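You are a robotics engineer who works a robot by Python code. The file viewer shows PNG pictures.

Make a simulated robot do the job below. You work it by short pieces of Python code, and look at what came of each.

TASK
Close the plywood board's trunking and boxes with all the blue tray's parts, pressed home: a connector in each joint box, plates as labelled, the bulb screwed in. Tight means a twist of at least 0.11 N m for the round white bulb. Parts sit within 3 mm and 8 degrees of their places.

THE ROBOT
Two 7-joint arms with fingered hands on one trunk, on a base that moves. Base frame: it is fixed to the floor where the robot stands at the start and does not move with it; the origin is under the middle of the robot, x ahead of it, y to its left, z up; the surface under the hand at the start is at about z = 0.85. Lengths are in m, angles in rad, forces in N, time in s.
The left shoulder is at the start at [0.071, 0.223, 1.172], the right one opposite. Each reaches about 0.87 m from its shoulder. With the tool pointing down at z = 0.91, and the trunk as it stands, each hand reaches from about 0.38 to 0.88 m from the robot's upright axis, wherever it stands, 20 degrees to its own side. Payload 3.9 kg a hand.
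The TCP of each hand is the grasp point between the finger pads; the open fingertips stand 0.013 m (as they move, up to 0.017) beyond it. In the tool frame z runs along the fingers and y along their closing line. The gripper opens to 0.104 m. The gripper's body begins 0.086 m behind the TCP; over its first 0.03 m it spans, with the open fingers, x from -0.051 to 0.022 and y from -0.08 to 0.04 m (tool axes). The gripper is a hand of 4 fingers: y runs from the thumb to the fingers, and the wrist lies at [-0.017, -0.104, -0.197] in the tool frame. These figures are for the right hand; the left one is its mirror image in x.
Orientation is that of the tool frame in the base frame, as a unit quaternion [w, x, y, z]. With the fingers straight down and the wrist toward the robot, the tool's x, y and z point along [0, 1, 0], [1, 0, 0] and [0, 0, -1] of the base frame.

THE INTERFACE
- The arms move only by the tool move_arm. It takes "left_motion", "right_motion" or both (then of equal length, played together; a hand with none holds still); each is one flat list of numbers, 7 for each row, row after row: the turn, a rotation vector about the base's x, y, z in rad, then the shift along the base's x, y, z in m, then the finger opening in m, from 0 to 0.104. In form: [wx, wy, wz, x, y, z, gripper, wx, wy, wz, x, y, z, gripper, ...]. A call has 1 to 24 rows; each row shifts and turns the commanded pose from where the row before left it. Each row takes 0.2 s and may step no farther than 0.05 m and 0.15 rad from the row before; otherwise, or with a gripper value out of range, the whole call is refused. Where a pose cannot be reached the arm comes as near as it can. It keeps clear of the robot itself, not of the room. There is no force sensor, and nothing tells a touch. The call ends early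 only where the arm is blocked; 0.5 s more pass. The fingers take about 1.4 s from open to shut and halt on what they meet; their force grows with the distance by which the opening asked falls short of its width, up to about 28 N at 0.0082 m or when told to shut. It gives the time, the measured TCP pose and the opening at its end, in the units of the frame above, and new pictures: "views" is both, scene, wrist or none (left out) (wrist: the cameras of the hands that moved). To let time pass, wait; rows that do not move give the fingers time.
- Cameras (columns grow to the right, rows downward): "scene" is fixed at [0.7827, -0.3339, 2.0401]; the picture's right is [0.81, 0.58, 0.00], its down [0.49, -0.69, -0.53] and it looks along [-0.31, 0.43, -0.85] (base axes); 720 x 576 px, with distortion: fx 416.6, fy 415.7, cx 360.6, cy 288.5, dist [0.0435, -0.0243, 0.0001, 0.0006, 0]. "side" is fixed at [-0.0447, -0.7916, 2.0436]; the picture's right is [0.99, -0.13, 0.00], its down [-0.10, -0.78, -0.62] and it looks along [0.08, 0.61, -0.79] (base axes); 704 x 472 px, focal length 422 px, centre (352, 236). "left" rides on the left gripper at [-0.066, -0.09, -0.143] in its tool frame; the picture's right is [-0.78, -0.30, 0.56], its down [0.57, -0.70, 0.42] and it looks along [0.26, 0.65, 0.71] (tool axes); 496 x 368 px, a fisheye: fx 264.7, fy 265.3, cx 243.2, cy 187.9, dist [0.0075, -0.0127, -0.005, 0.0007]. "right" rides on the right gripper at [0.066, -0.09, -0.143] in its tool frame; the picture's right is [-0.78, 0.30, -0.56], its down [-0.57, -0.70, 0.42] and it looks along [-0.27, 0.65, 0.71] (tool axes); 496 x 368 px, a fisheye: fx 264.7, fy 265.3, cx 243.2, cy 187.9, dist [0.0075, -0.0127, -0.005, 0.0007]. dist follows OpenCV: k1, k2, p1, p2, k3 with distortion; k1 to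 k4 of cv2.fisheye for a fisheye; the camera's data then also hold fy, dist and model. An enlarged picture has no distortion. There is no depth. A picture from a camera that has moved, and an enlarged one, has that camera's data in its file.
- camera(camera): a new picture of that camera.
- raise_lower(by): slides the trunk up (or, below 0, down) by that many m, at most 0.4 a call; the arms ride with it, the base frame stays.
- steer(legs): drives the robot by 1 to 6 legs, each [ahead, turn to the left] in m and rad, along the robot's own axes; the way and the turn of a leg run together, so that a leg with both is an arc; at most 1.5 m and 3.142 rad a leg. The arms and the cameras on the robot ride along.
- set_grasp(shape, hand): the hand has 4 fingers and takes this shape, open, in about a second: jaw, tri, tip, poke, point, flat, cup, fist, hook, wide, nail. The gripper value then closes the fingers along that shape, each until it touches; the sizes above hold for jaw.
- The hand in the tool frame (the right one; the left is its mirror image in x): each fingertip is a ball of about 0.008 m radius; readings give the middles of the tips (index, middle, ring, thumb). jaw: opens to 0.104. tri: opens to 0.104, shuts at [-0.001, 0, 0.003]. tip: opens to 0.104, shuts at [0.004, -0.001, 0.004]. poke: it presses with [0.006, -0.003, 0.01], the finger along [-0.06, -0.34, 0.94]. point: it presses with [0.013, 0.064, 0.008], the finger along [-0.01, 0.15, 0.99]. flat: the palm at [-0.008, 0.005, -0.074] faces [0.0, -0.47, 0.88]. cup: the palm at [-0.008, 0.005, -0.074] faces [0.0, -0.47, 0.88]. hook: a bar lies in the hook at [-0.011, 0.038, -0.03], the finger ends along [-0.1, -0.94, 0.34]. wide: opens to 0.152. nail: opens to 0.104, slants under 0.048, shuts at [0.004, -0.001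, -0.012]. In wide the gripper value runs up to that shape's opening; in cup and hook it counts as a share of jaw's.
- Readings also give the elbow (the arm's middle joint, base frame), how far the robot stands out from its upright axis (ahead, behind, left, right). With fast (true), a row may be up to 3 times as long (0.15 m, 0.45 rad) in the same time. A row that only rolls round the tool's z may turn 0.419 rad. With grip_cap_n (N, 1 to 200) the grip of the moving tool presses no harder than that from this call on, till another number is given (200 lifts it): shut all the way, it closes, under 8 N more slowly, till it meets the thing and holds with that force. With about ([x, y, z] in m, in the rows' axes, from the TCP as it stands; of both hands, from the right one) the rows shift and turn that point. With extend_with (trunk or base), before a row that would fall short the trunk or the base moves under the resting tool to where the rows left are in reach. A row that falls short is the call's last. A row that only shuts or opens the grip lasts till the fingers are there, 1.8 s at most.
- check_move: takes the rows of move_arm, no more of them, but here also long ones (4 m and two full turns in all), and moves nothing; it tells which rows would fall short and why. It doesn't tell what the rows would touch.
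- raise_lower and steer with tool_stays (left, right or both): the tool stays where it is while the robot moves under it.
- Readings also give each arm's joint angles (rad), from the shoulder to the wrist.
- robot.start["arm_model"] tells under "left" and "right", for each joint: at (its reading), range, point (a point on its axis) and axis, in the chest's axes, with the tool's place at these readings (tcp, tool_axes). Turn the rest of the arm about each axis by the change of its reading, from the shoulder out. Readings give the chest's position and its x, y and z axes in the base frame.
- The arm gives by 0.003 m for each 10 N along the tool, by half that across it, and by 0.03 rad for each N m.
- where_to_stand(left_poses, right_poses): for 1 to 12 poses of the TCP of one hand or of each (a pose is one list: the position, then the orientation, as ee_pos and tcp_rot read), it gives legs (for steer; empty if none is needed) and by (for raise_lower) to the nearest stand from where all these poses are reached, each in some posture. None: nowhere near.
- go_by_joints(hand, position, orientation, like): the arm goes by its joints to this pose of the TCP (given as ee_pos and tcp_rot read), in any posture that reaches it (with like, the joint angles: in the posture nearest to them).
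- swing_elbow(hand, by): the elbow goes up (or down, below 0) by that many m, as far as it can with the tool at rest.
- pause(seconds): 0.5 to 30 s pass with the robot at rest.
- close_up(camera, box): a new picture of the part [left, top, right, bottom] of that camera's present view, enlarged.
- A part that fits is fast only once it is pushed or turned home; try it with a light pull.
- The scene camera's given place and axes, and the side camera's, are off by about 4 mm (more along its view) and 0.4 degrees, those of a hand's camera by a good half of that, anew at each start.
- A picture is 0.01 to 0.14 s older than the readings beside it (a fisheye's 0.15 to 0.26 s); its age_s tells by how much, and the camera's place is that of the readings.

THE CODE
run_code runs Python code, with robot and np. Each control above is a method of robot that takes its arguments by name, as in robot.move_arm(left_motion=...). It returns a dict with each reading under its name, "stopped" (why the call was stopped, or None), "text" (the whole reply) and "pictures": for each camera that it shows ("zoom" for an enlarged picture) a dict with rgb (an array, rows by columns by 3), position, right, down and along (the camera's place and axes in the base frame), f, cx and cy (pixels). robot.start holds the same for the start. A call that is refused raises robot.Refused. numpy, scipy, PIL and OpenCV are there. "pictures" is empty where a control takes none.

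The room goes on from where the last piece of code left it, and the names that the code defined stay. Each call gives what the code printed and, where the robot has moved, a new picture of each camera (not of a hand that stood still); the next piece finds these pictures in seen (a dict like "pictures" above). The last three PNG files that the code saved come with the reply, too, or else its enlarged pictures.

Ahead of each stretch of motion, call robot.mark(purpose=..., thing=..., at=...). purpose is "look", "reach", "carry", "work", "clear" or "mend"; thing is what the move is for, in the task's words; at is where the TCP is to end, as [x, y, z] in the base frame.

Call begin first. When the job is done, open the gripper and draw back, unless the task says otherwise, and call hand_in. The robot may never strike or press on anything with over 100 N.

Request:
begin()

```text
The code runs in /workdir/runs/start0.
time: 0.0
left_ee_pos: [0.3925, 0.4144, 1.0516]
left_tcp_rot: [0.0, 0.707, 0.707, 0.001]
left_finger_gap: 0.1036
left_shape: jaw
left_fingertips: [[-0.0123, 0.0587, 0.0029], [0.0113, 0.0599, 0.0041], [0.0351, 0.0603, 0.0002], [-0.0007, -0.0602, 0.0021]]
left_joint angles: [0.038, 0.63, 0.642, 2.485, 0.929, -2.007, 0.195]
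left_elbow: [0.1062, 0.4083, 0.95]
right_ee_pos: [0.4819, -0.0627, 1.1779]
right_tcp_rot: [0.0, 0.707, 0.707, 0.0]
right_finger_gap: 0.1037
right_shape: jaw
right_fingertips: [[0.0122, 0.0592, 0.003], [-0.011, 0.0601, 0.0041], [-0.0354, 0.0592, -0.0001], [0.0003, -0.0605, 0.0007]]
right_joint angles: [1.508, 1.073, -0.764, 1.93, -1.826, 1.763, -2.046]
right_elbow: [0.3096, -0.3924, 1.2525]
trunk travel left (down, up): [-0.625, 0.315]
robot x, y, heading: [0.0001, 0.0001, 0.002]
stands out: [0.559, 0.235, 0.483, 0.467]
chest position: [0.0008, 0.0006, 1.1728]
chest axes: [[1.0, 0.0, -0.0002], [0.0, 1.0, -0.0001], [0.0002, 0.0001, 1.0]]
at 0 s; pictures: scene, right, left, side
```

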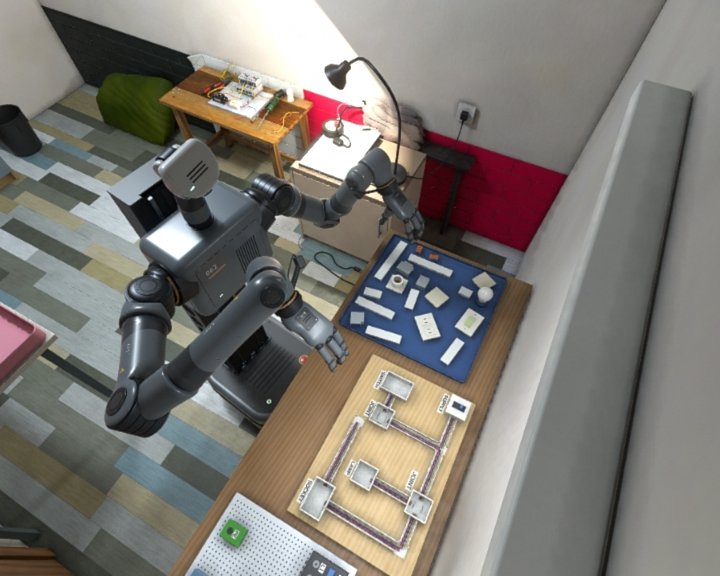

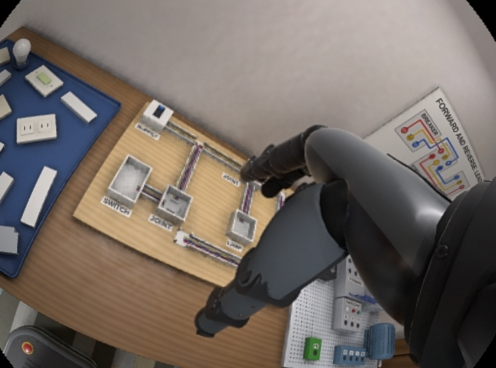

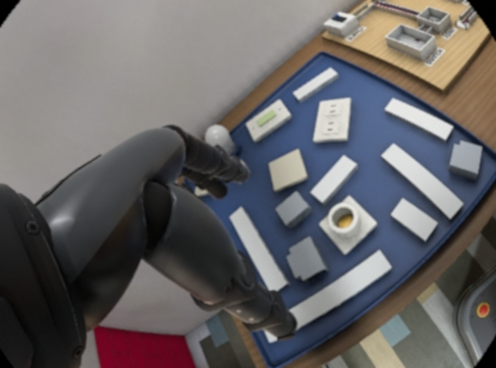

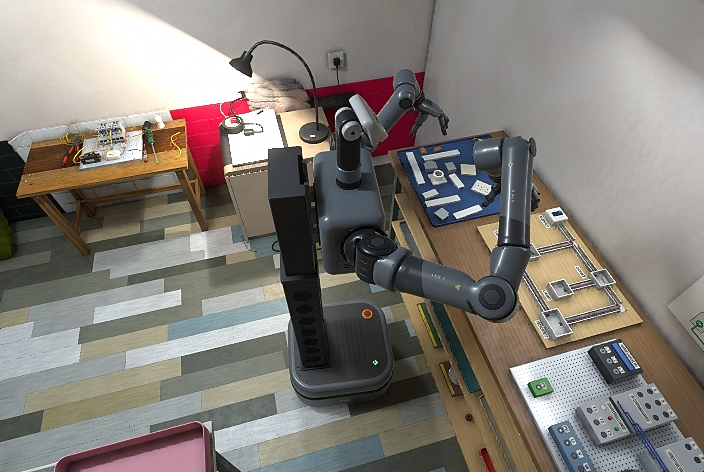

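```python
import numpy as np, cv2, json
from PIL import Image
print(robot.start.keys())
print(robot.start['arm_model'])
for k,v in robot.start['pictures'].items():
    print(k,{a:b for a,b in v.items() if a!='rgb'})
r=robot.close_up(camera='scene',box=[330,225,520,395]); Z1=r['pictures']['zoom']
print(r['text'])
Image.fromarray(Z1['rgb']).save('tray.png')
r=robot.close_up(camera='scene',box=[270,345,500,576]); Z2=r['pictures']['zoom']
Image.fromarray(Z2['rgb']).save('board.png')
print({a:b for a,b in Z2.items() if a!='rgb'},Z2['rgb'].shape)
```

```text
dict_keys(['stopped', 'text', 'time', 'left_ee_pos', 'left_tcp_rot', 'left_finger_gap', 'left_shape', 'left_fingertips', 'left_joint angles', 'left_elbow', 'right_ee_pos', 'right_tcp_rot', 'right_finger_gap', 'right_shape', 'right_fingertips', 'right_joint angles', 'right_elbow', 'trunk travel left (down, up)', 'robot x, y, heading', 'stands out', 'chest position', 'chest axes', 'pictures', 'arm_model'])
{'left': {'at': [0.0377, 0.62989, 0.64211, 2.48517, 0.92817, -2.00713, 0.19618], 'range': [[-1.15192, 2.96706], [-0.40143, 2.56563], [-2.56563, 2.56563], [0.03491, 2.51327], [-2.86234, 2.86234], [-2.00713, 2.00713], [-3.00197, 3.00197]], 'point': [[0.0698, 0.1535, 0.0001], [0.0706, 0.223, 0.0001], [0.0737, 0.2741, -0.0699], [0.1046, 0.4074, -0.222], [0.1736, 0.4101, -0.1325], [0.2888, 0.4295, 0.0769], [0.3219, 0.4295, 0.033]], 'axis': [[0.0, -0.9553, -0.2956], [0.9993, -0.0112, 0.0362], [-0.0358, -0.589, 0.8074], [0.6083, -0.6538, -0.45], [-0.4556, 0.1767, -0.8725], [-0.1558, -0.9808, -0.1173], [-0.6019, 0.0001, 0.7986]], 'slides': [False, False, False, False, False, False, False], 'tcp': [0.3933, 0.4127, -0.1196], 'tool_axes': [[0.0001, 1.0, 0.0], [1.0, -0.0001, 0.0], [0.0, 0.0, -1.0]]}, 'right': {'at': [1.50849, 1.07373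, -0.76445, 1.93016, -1.82561, 1.76331, -2.04553], 'range': [[-1.15192, 2.96706], [-0.40143, 2.56563], [-2.56563, 2.56563], [0.03491, 2.51327], [-2.86234, 2.86234], [-2.00713, 2.00713], [-3.00197, 3.00197]], 'point': [[0.0698, -0.1536, 0.0001], [0.0903, -0.2174, 0.0185], [0.1523, -0.2765, 0.0327], [0.3125, -0.3941, 0.0812], [0.3644, -0.3108, 0.1373], [0.377, -0.0803, 0.2023], [0.4101, -0.0803, 0.1584]], 'axis': [[0.0, -0.9554, 0.2954], [-0.0621, -0.2949, -0.9535], [0.7139, -0.6808, 0.164], [-0.4604, -0.2799, 0.8424], [0.2428, 0.8731, 0.4228], [-0.7102, 0.4569, -0.5356], [0.6021, 0.0, -0.7984]], 'slides': [False, False, False, False, False, False, False], 'tcp': [0.4815, -0.0635, 0.0058], 'tool_axes': [[-0.0002, 1.0, -0.0002], [1.0, 0.0002, 0.0004], [0.0004, -0.0002, -1.0]]}}
scene {'position': array([ 0.7827, -0.3339,  2.0401]), 'right': array([0.8132, 0.582 , 0.    ]), 'down': array([ 0.4922, -0.6876, -0.5338]), 'along': array([-0.3107,  0.4341, -0.8456]), 'f': 416.6, 'cx': 360.6, 'cy': 288.5, 'fy': 415.7, 'dist': array([ 0.0435, -0.0243,  0.0001,  0.0006,  0.    ]), 'model': 'radial', 'age_s': 0.044}
right {'position': array([0.3925, 0.0028, 1.3209]), 'right': array([ 0.2964, -0.7751,  0.558 ]), 'down': array([-0.7011, -0.5734, -0.4239]), 'along': array([ 0.6485, -0.2655, -0.7134]), 'f': 264.7, 'cx': 243.2, 'cy': 187.9, 'fy': 265.3, 'dist': array([ 0.0075, -0.0127, -0.005 ,  0.0007]), 'model': 'fisheye', 'age_s': 0.155}
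left {'position': array([0.3026, 0.3464, 1.1943]), 'right': array([-0.2973, -0.7759, -0.5565]), 'down': array([-0.7016,  0.5728, -0.4239]), 'along': array([ 0.6477,  0.2643, -0.7146]), 'f': 264.7, 'cx': 243.2, 'cy': 187.9, 'fy': 265.3, 'dist': array([ 0.0075, -0.0127, -0.005 ,  0.0007]), 'model': 'fisheye', 'age_s': 0.221}
side {'position': array([-0.0447, -0.7916,  2.0436]), 'right': array([ 0.9919, -0.1273,  0.    ]), 'down': array([-0.1003, -0.7811, -0.6163]), 'along': array([ 0.0785,  0.6113, -0.7875]), 'f': 422.1, 'cx': 352.0, 'cy': 236.0, 'age_s': 0.047}
3.40 times; it has an f, cx and cy of its own
{'position': array([ 0.7827, -0.3339,  2.0401]), 'right': array([0.8132, 0.582 , 0.    ]), 'down': array([ 0.4922, -0.6876, -0.5338]), 'along': array([-0.3107,  0.4341, -0.8456]), 'f': 1059.8, 'cx': 298.6, 'cy': -143.5, 'age_s': 0.044} (579, 720, 3)
at 0 s; pictures: tray.png, board.png
```

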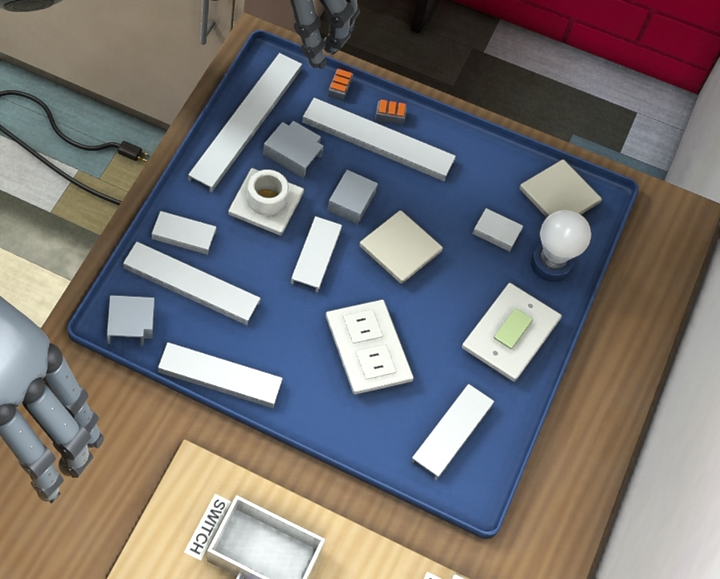

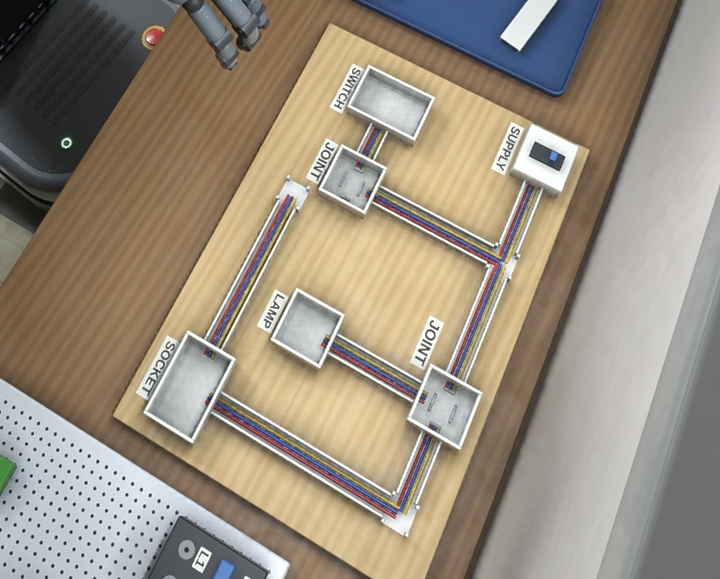

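```python
def project(c,P):
    P=np.asarray(P,float); d=P-c['position']
    x=d@c['right']; y=d@c['down']; z=d@c['along']
    a=x/z; b=y/z
    m=c.get('model',None)
    if m=='radial':
        k1,k2,p1,p2,k3=c['dist']; r2=a*a+b*b
        s=1+k1*r2+k2*r2*r2+k3*r2**3
        a,b=a*s+2*p1*a*b+p2*(r2+2*a*a), b*s+p1*(r2+2*b*b)+2*p2*a*b
    elif m=='fisheye':
        k=c['dist']; r=np.sqrt(x*x+y*y); th=np.arctan2(r,z)
        td=th*(1+k[0]*th**2+k[1]*th**4+k[2]*th**6+k[3]*th**8)
        a=x/np.maximum(r,1e-9)*td; b=y/np.maximum(r,1e-9)*td
    return np.stack([c['f']*a+c['cx'], c.get('fy',c['f'])*b+c['cy']],-1)
def ray(c,uv):
    u,v=uv
    a=(u-c['cx'])/c['f']; b=(v-c['cy'])/c.get('fy',c['f'])
    m=c.get('model',None)
    if m=='radial':
        K=np.eye(3); p=cv2.undistortPoints(np.array([[[a,b]]],float),K,np.array(c['dist']))[0,0]; a,b=p
        d=a*c['right']+b*c['down']+c['along']
    elif m=='fisheye':
        k=c['dist']; td=np.hypot(a,b); th=td
        for _ in range(20): th=td/(1+k[0]*th**2+k[1]*th**4+k[2]*th**6+k[3]*th**8)
        s=np.sin(th)/max(td,1e-9)
        d=a*s*c['right']+b*s*c['down']+np.cos(th)*c['along']
    else: d=a*c['right']+b*c['down']+c['along']
    return d/np.linalg.norm(d)
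def onz(c,uv,z):
    d=ray(c,uv); t=(z-c['position'][2])/d[2]; return c['position']+t*d
def tri(obs):
    A=np.zeros((3,3)); b=np.zeros(3)
    for c,uv in obs:
        d=ray(c,uv); M=np.eye(3)-np.outer(d,d); A+=M; b+=M@c['position']
    P=np.linalg.solve(A,b)
    res=[np.linalg.norm(np.cross(P-c['position'],ray(c,uv))) for c,uv in obs]
    return P,res
def ortho(cs,x0,x1,y0,y1,z,res=0.0005,grid=None):
    # image: up = +x, left = +y
    if isinstance(cs,dict): cs=[cs]
    xs=np.arange(x1,x0,-res); ys=np.arange(y1,y0,-res)
    X,Y=np.meshgrid(xs,ys,indexing='ij'); P=np.stack([X,Y,np.full_like(X,z)],-1)
    out=np.zeros(X.shape+(3,),np.float32); W=np.zeros(X.shape,np.float32)
    for c in cs:
        uv=project(c,P).astype(np.float32); h,w=c['rgb'].shape[:2]
        im=cv2.remap(c['rgb'],uv[...,0],uv[...,1],cv2.INTER_CUBIC)
        m=np.minimum(np.minimum(uv[...,0],w-1-uv[...,0]),np.minimum(uv[...,1],h-1-uv[...,1]))
        m=np.clip(m,0,30)*((P-c['position'])@c['along']>0)
        out+=im*m[...,None]; W+=m
    out=(out/np.maximum(W,1e-6)[...,None]).clip(0,255).astype(np.uint8)
    if grid:
        out=out.copy()
        for gx in np.arange(np.ceil(x0/grid)*grid,x1,grid):
            r=int(round((x1-gx)/res)); cv2.line(out,(0,r),(12,r),(255,255,0),1); cv2.putText(out,'%.3f'%gx,(14,r+4),0,0.4,(255,255,0),1)
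        for gy in np.arange(np.ceil(y0/grid)*grid,y1,grid):
            q=int(round((y1-gy)/res)); cv2.line(out,(q,0),(q,12),(255,255,0),1); cv2.putText(out,'%.3f'%gy,(q-18,24),0,0.4,(255,255,0),1)
    return out
def save(im,n): Image.fromarray(im).save(n)
def zoom(cam,box):
    return robot.close_up(camera=cam,box=[int(b) for b in box])['pictures']['zoom']
ZS=[]
for (l,t) in [(330,225),(410,225),(330,295),(410,250),(410,310),(370,265),(340,345),(390,345),(390,410),(300,410),(330,400),(270,470),(340,480)]:
    ZS.append(zoom('scene',[l,t,l+120,t+96]))
print(ZS[0]['rgb'].shape, ZS[0]['f'])
sc=robot.start['pictures']['scene']
for uv in [(398,233),(508,280),(468,381),(340,324),(373,354),(474,403),(288,510)]:
    print(uv,onz(sc,uv,0.85).round(3))
save(ortho(ZS,0.28,0.82,0.08,0.62,0.86,0.0005,0.05),'tray.png')
save(ortho(ZS,0.36,0.82,-0.48,0.12,0.875,0.0005,0.05),'board.png')
```

```text
(579, 720, 3) 2504.5
(398, 233) [0.316 0.554 0.85 ]
(508, 280) [0.733 0.597 0.85 ]
(468, 381) [0.791 0.198 0.85 ]
(340, 324) [0.37  0.129 0.85 ]
(373, 354) [0.515 0.105 0.85 ]
(474, 403) [0.835 0.15  0.85 ]
(288, 510) [ 0.58  -0.364  0.85 ]
at 0 s; pictures: tray.png, board.png
```

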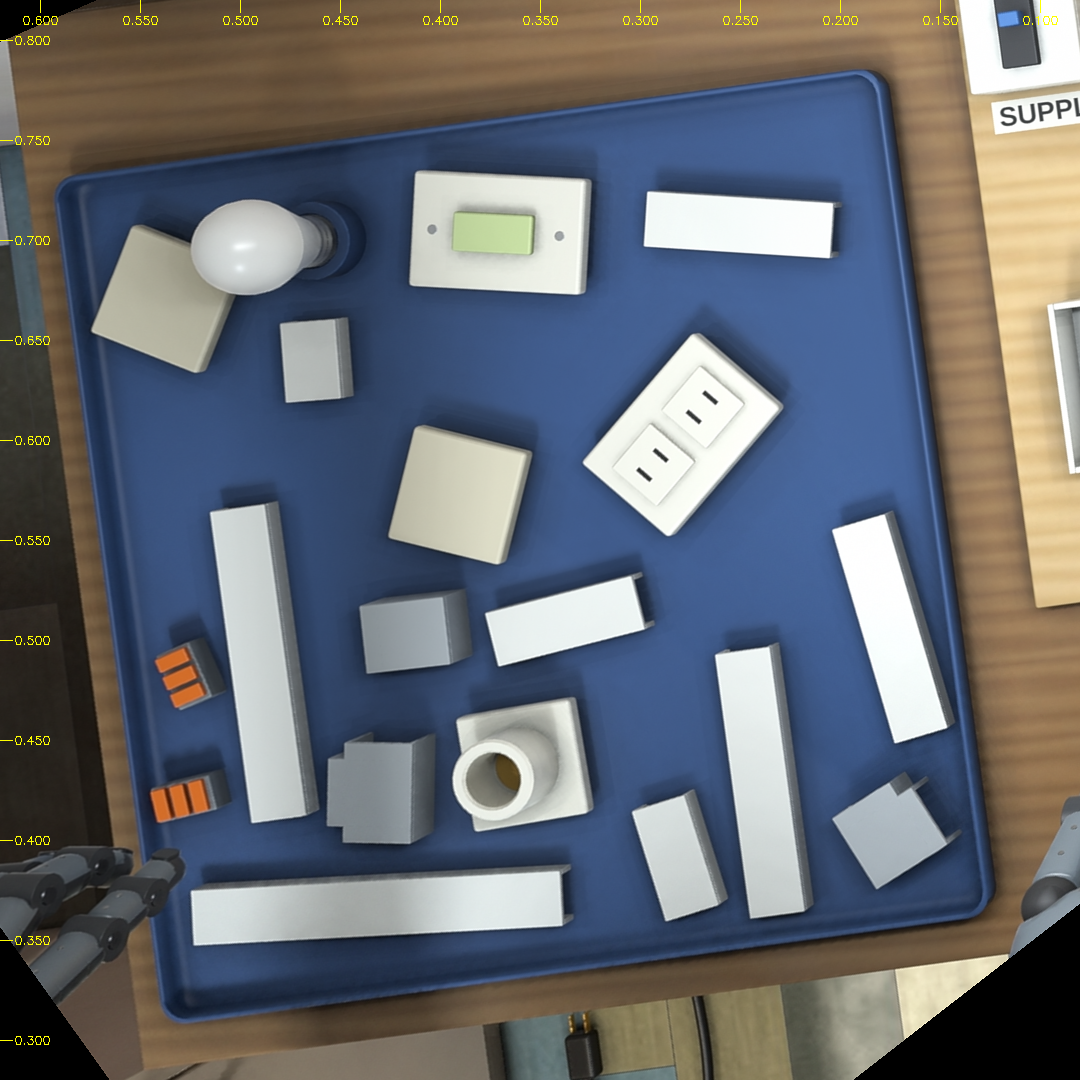

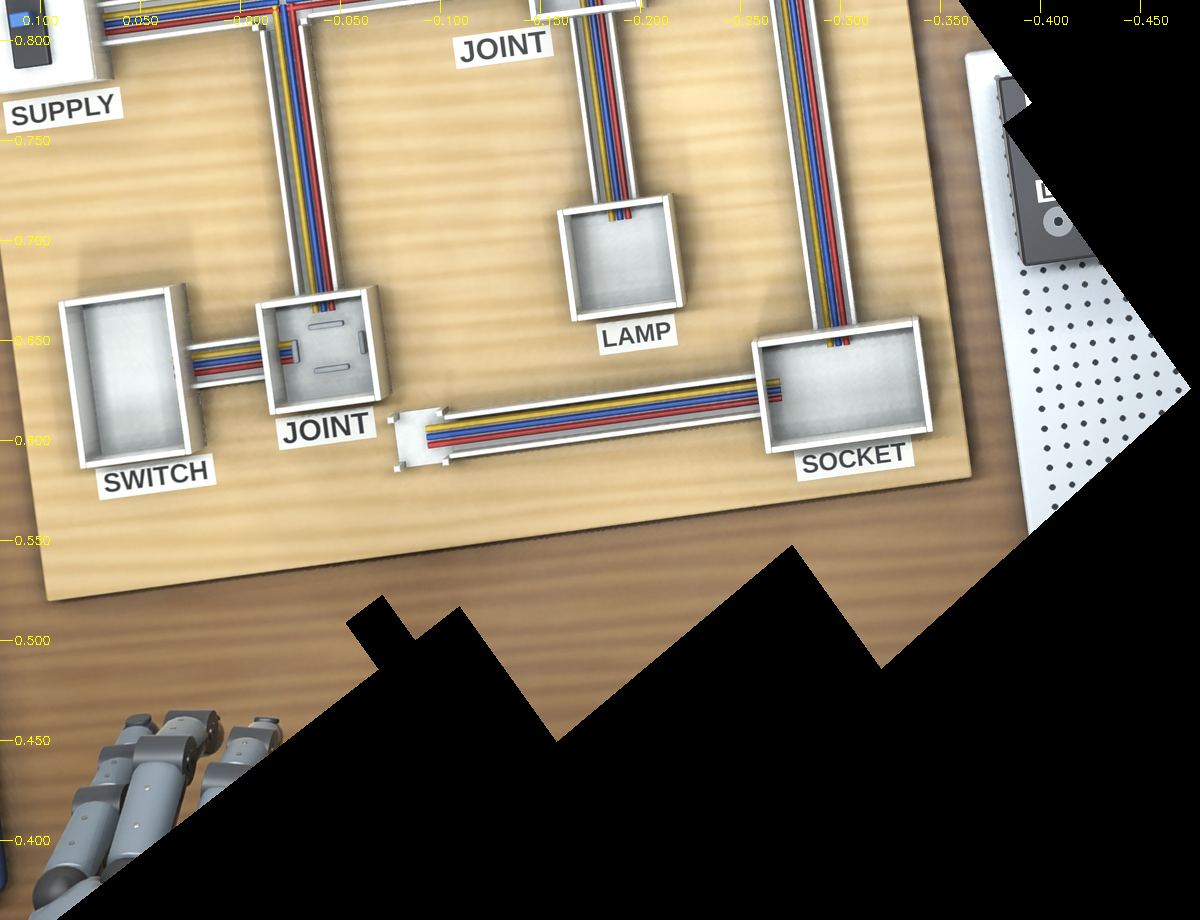

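```python
for (l,t) in [(390,470),(380,440),(410,380),(330,440)]:
    ZS.append(zoom('scene',[l,t,l+120,t+96]))
save(ortho(ZS,0.48,0.94,-0.40,0.18,0.875,0.0005,0.05),'board.png')
ZD=[]
for (l,t) in [(390,130),(390,165),(420,130),(420,165),(470,195),(510,200),(510,260),(540,240),(540,280),(480,240)]:
    ZD.append(zoom('side',[l,t,l+117,t+78]))
print(ZD[0]['rgb'].shape)
save(ortho(ZD,0.48,0.94,-0.40,0.18,0.875,0.0005,0.05),'board2.png')
save(ortho(ZD,0.28,0.82,0.08,0.62,0.86,0.0005,0.05),'tray2.png')
```

```text
(472, 704, 3)
at 0 s; pictures: board.png, board2.png, tray2.png
```

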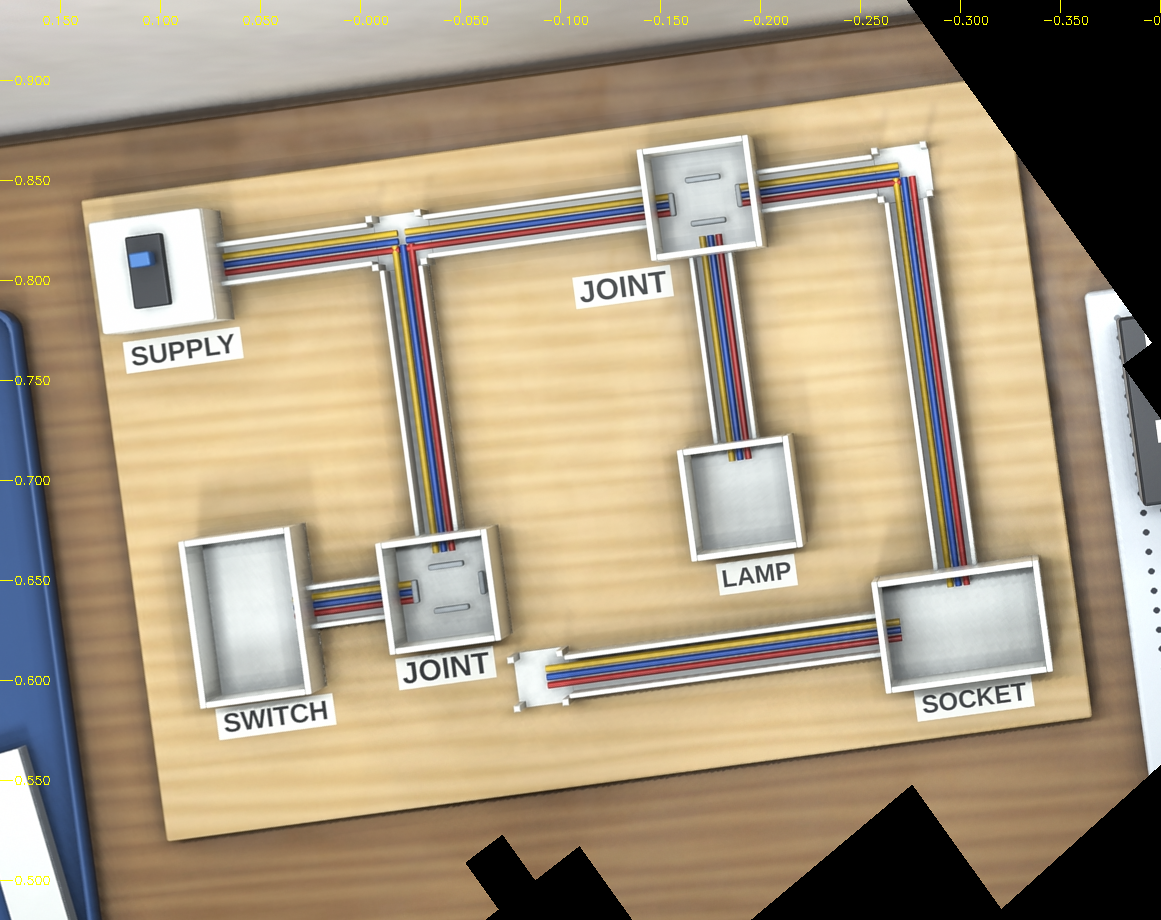

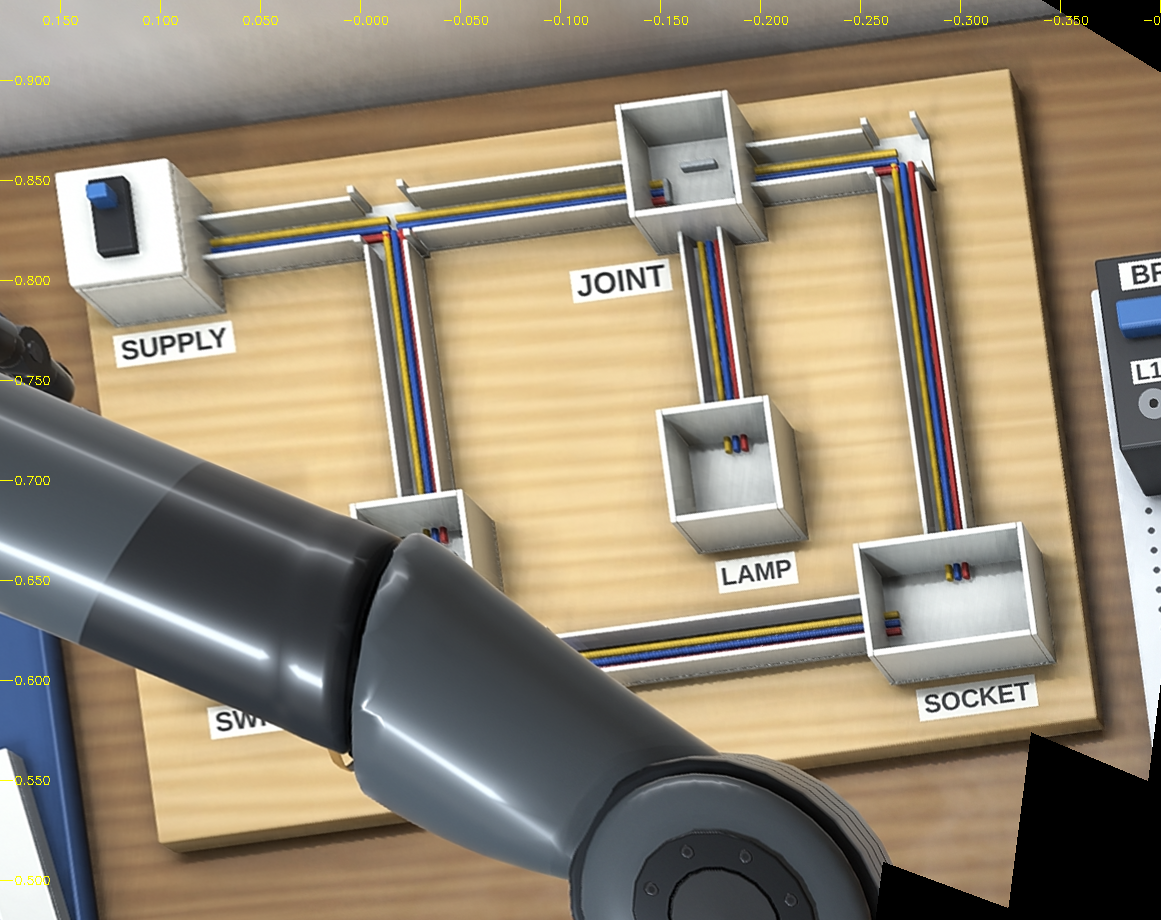

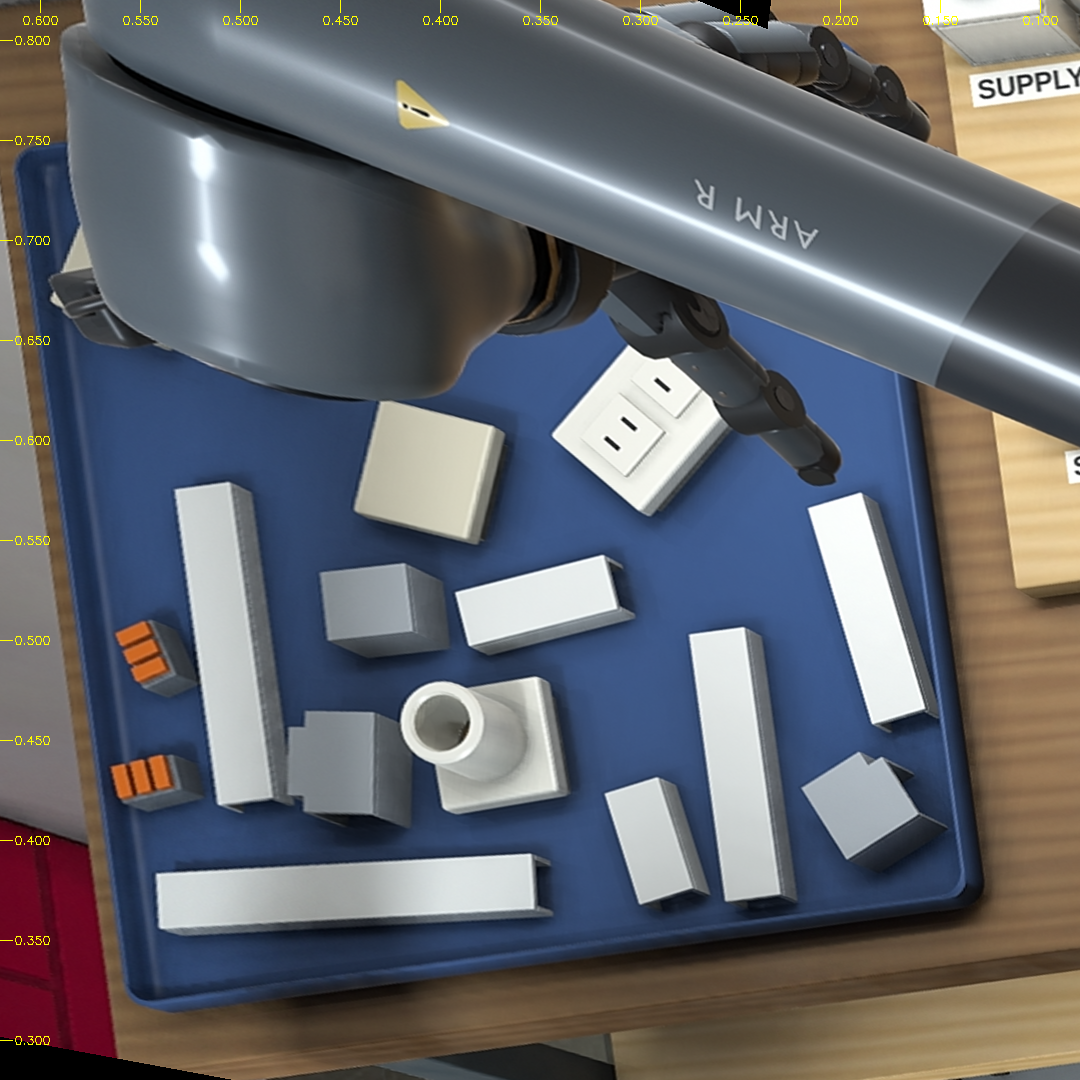

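```python
ZL=[]
def tiles(cam,l,t,r,b,w=83,h=62,ov=0.75):
    out=[]
    nx=max(1,int(np.ceil((r-l-w)/(w*ov)))+1); ny=max(1,int(np.ceil((b-t-h)/(h*ov)))+1)
    for x in np.linspace(l,max(l,r-w),nx):
        for y in np.linspace(t,max(t,b-h),ny):
            out.append(zoom(cam,[int(x),int(y),int(x)+w,int(y)+h]))
    return out
ZL=tiles('left',190,50,496,368)
print(len(ZL),ZL[0]['rgb'].shape,{a:b for a,b in ZL[0].items() if a!='rgb'})
ZR=tiles('right',70,95,290,290)
save(ortho(ZL,0.28,0.82,0.08,0.62,0.86,0.0005,0.05),'tray2.png')
save(ortho(ZR,0.48,0.94,-0.40,0.18,0.875,0.0005,0.05),'board2.png')
```

```text
35 (496, 496, 3) {'position': array([0.3026, 0.3464, 1.1943]), 'right': array([-0.2973, -0.7759, -0.5565]), 'down': array([-0.7016,  0.5728, -0.4239]), 'along': array([ 0.6477,  0.2643, -0.7146]), 'f': 1421.3, 'cx': 318.7, 'cy': 869.4, 'age_s': 0.221}
at 0 s; pictures: tray2.png, board2.png
```

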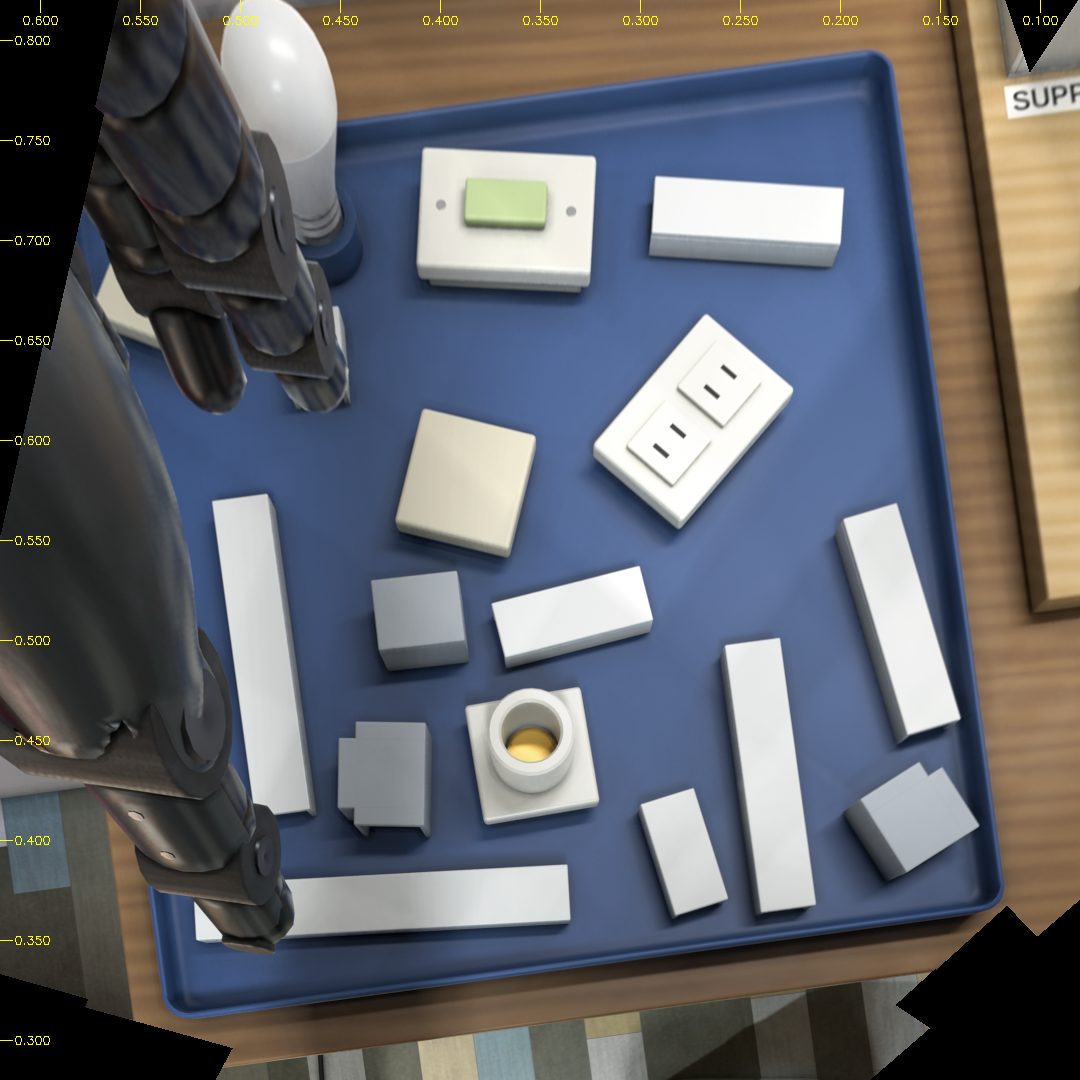

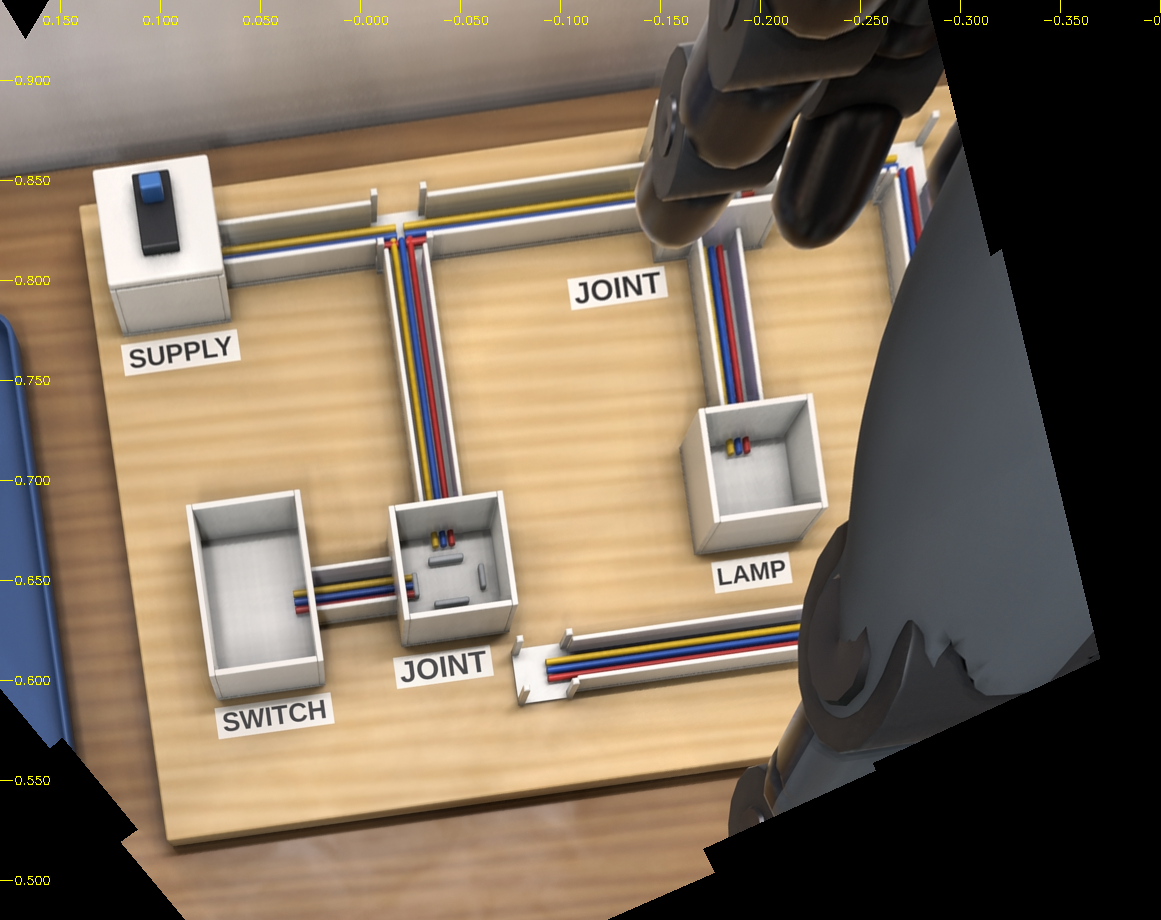

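```python
def hs(*ims):
    h=max(i.shape[0] for i in ims)
    return np.hstack([np.pad(i,((0,h-i.shape[0]),(0,4),(0,0))) for i in ims])
def vs(*ims):
    w=max(i.shape[1] for i in ims)
    return np.vstack([np.pad(i,((0,4),(0,w-i.shape[1]),(0,0))) for i in ims])
def patch(cs,x,y,z,s=0.04,res=0.0002,grid=None): return ortho(cs,x-s,x+s,y-s,y+s,z,res,grid)
rows=[]
for (x,y) in [(0.425,0.428),(0.505,0.41),(0.408,0.17)]:
    rows.append(hs(*[patch(c,x,y,0.87,0.045) for c in (ZS,ZD,ZL)]))
save(vs(*rows),'a.png')
rows=[]
for (x,y) in [(0.60,-0.09),(0.82,-0.02),(0.65,-0.042)]:
    rows.append(hs(*[patch(c,x,y,0.885,0.045) for c in (ZS,ZD,ZR)]))
save(vs(*rows),'b.png')
save(hs(*[ortho(c,0.39,0.52,0.49,0.57,0.865,0.00015) for c in (ZS,ZD)]),'c.png')
```

```text
at 0 s; pictures: a.png, b.png, c.png
```

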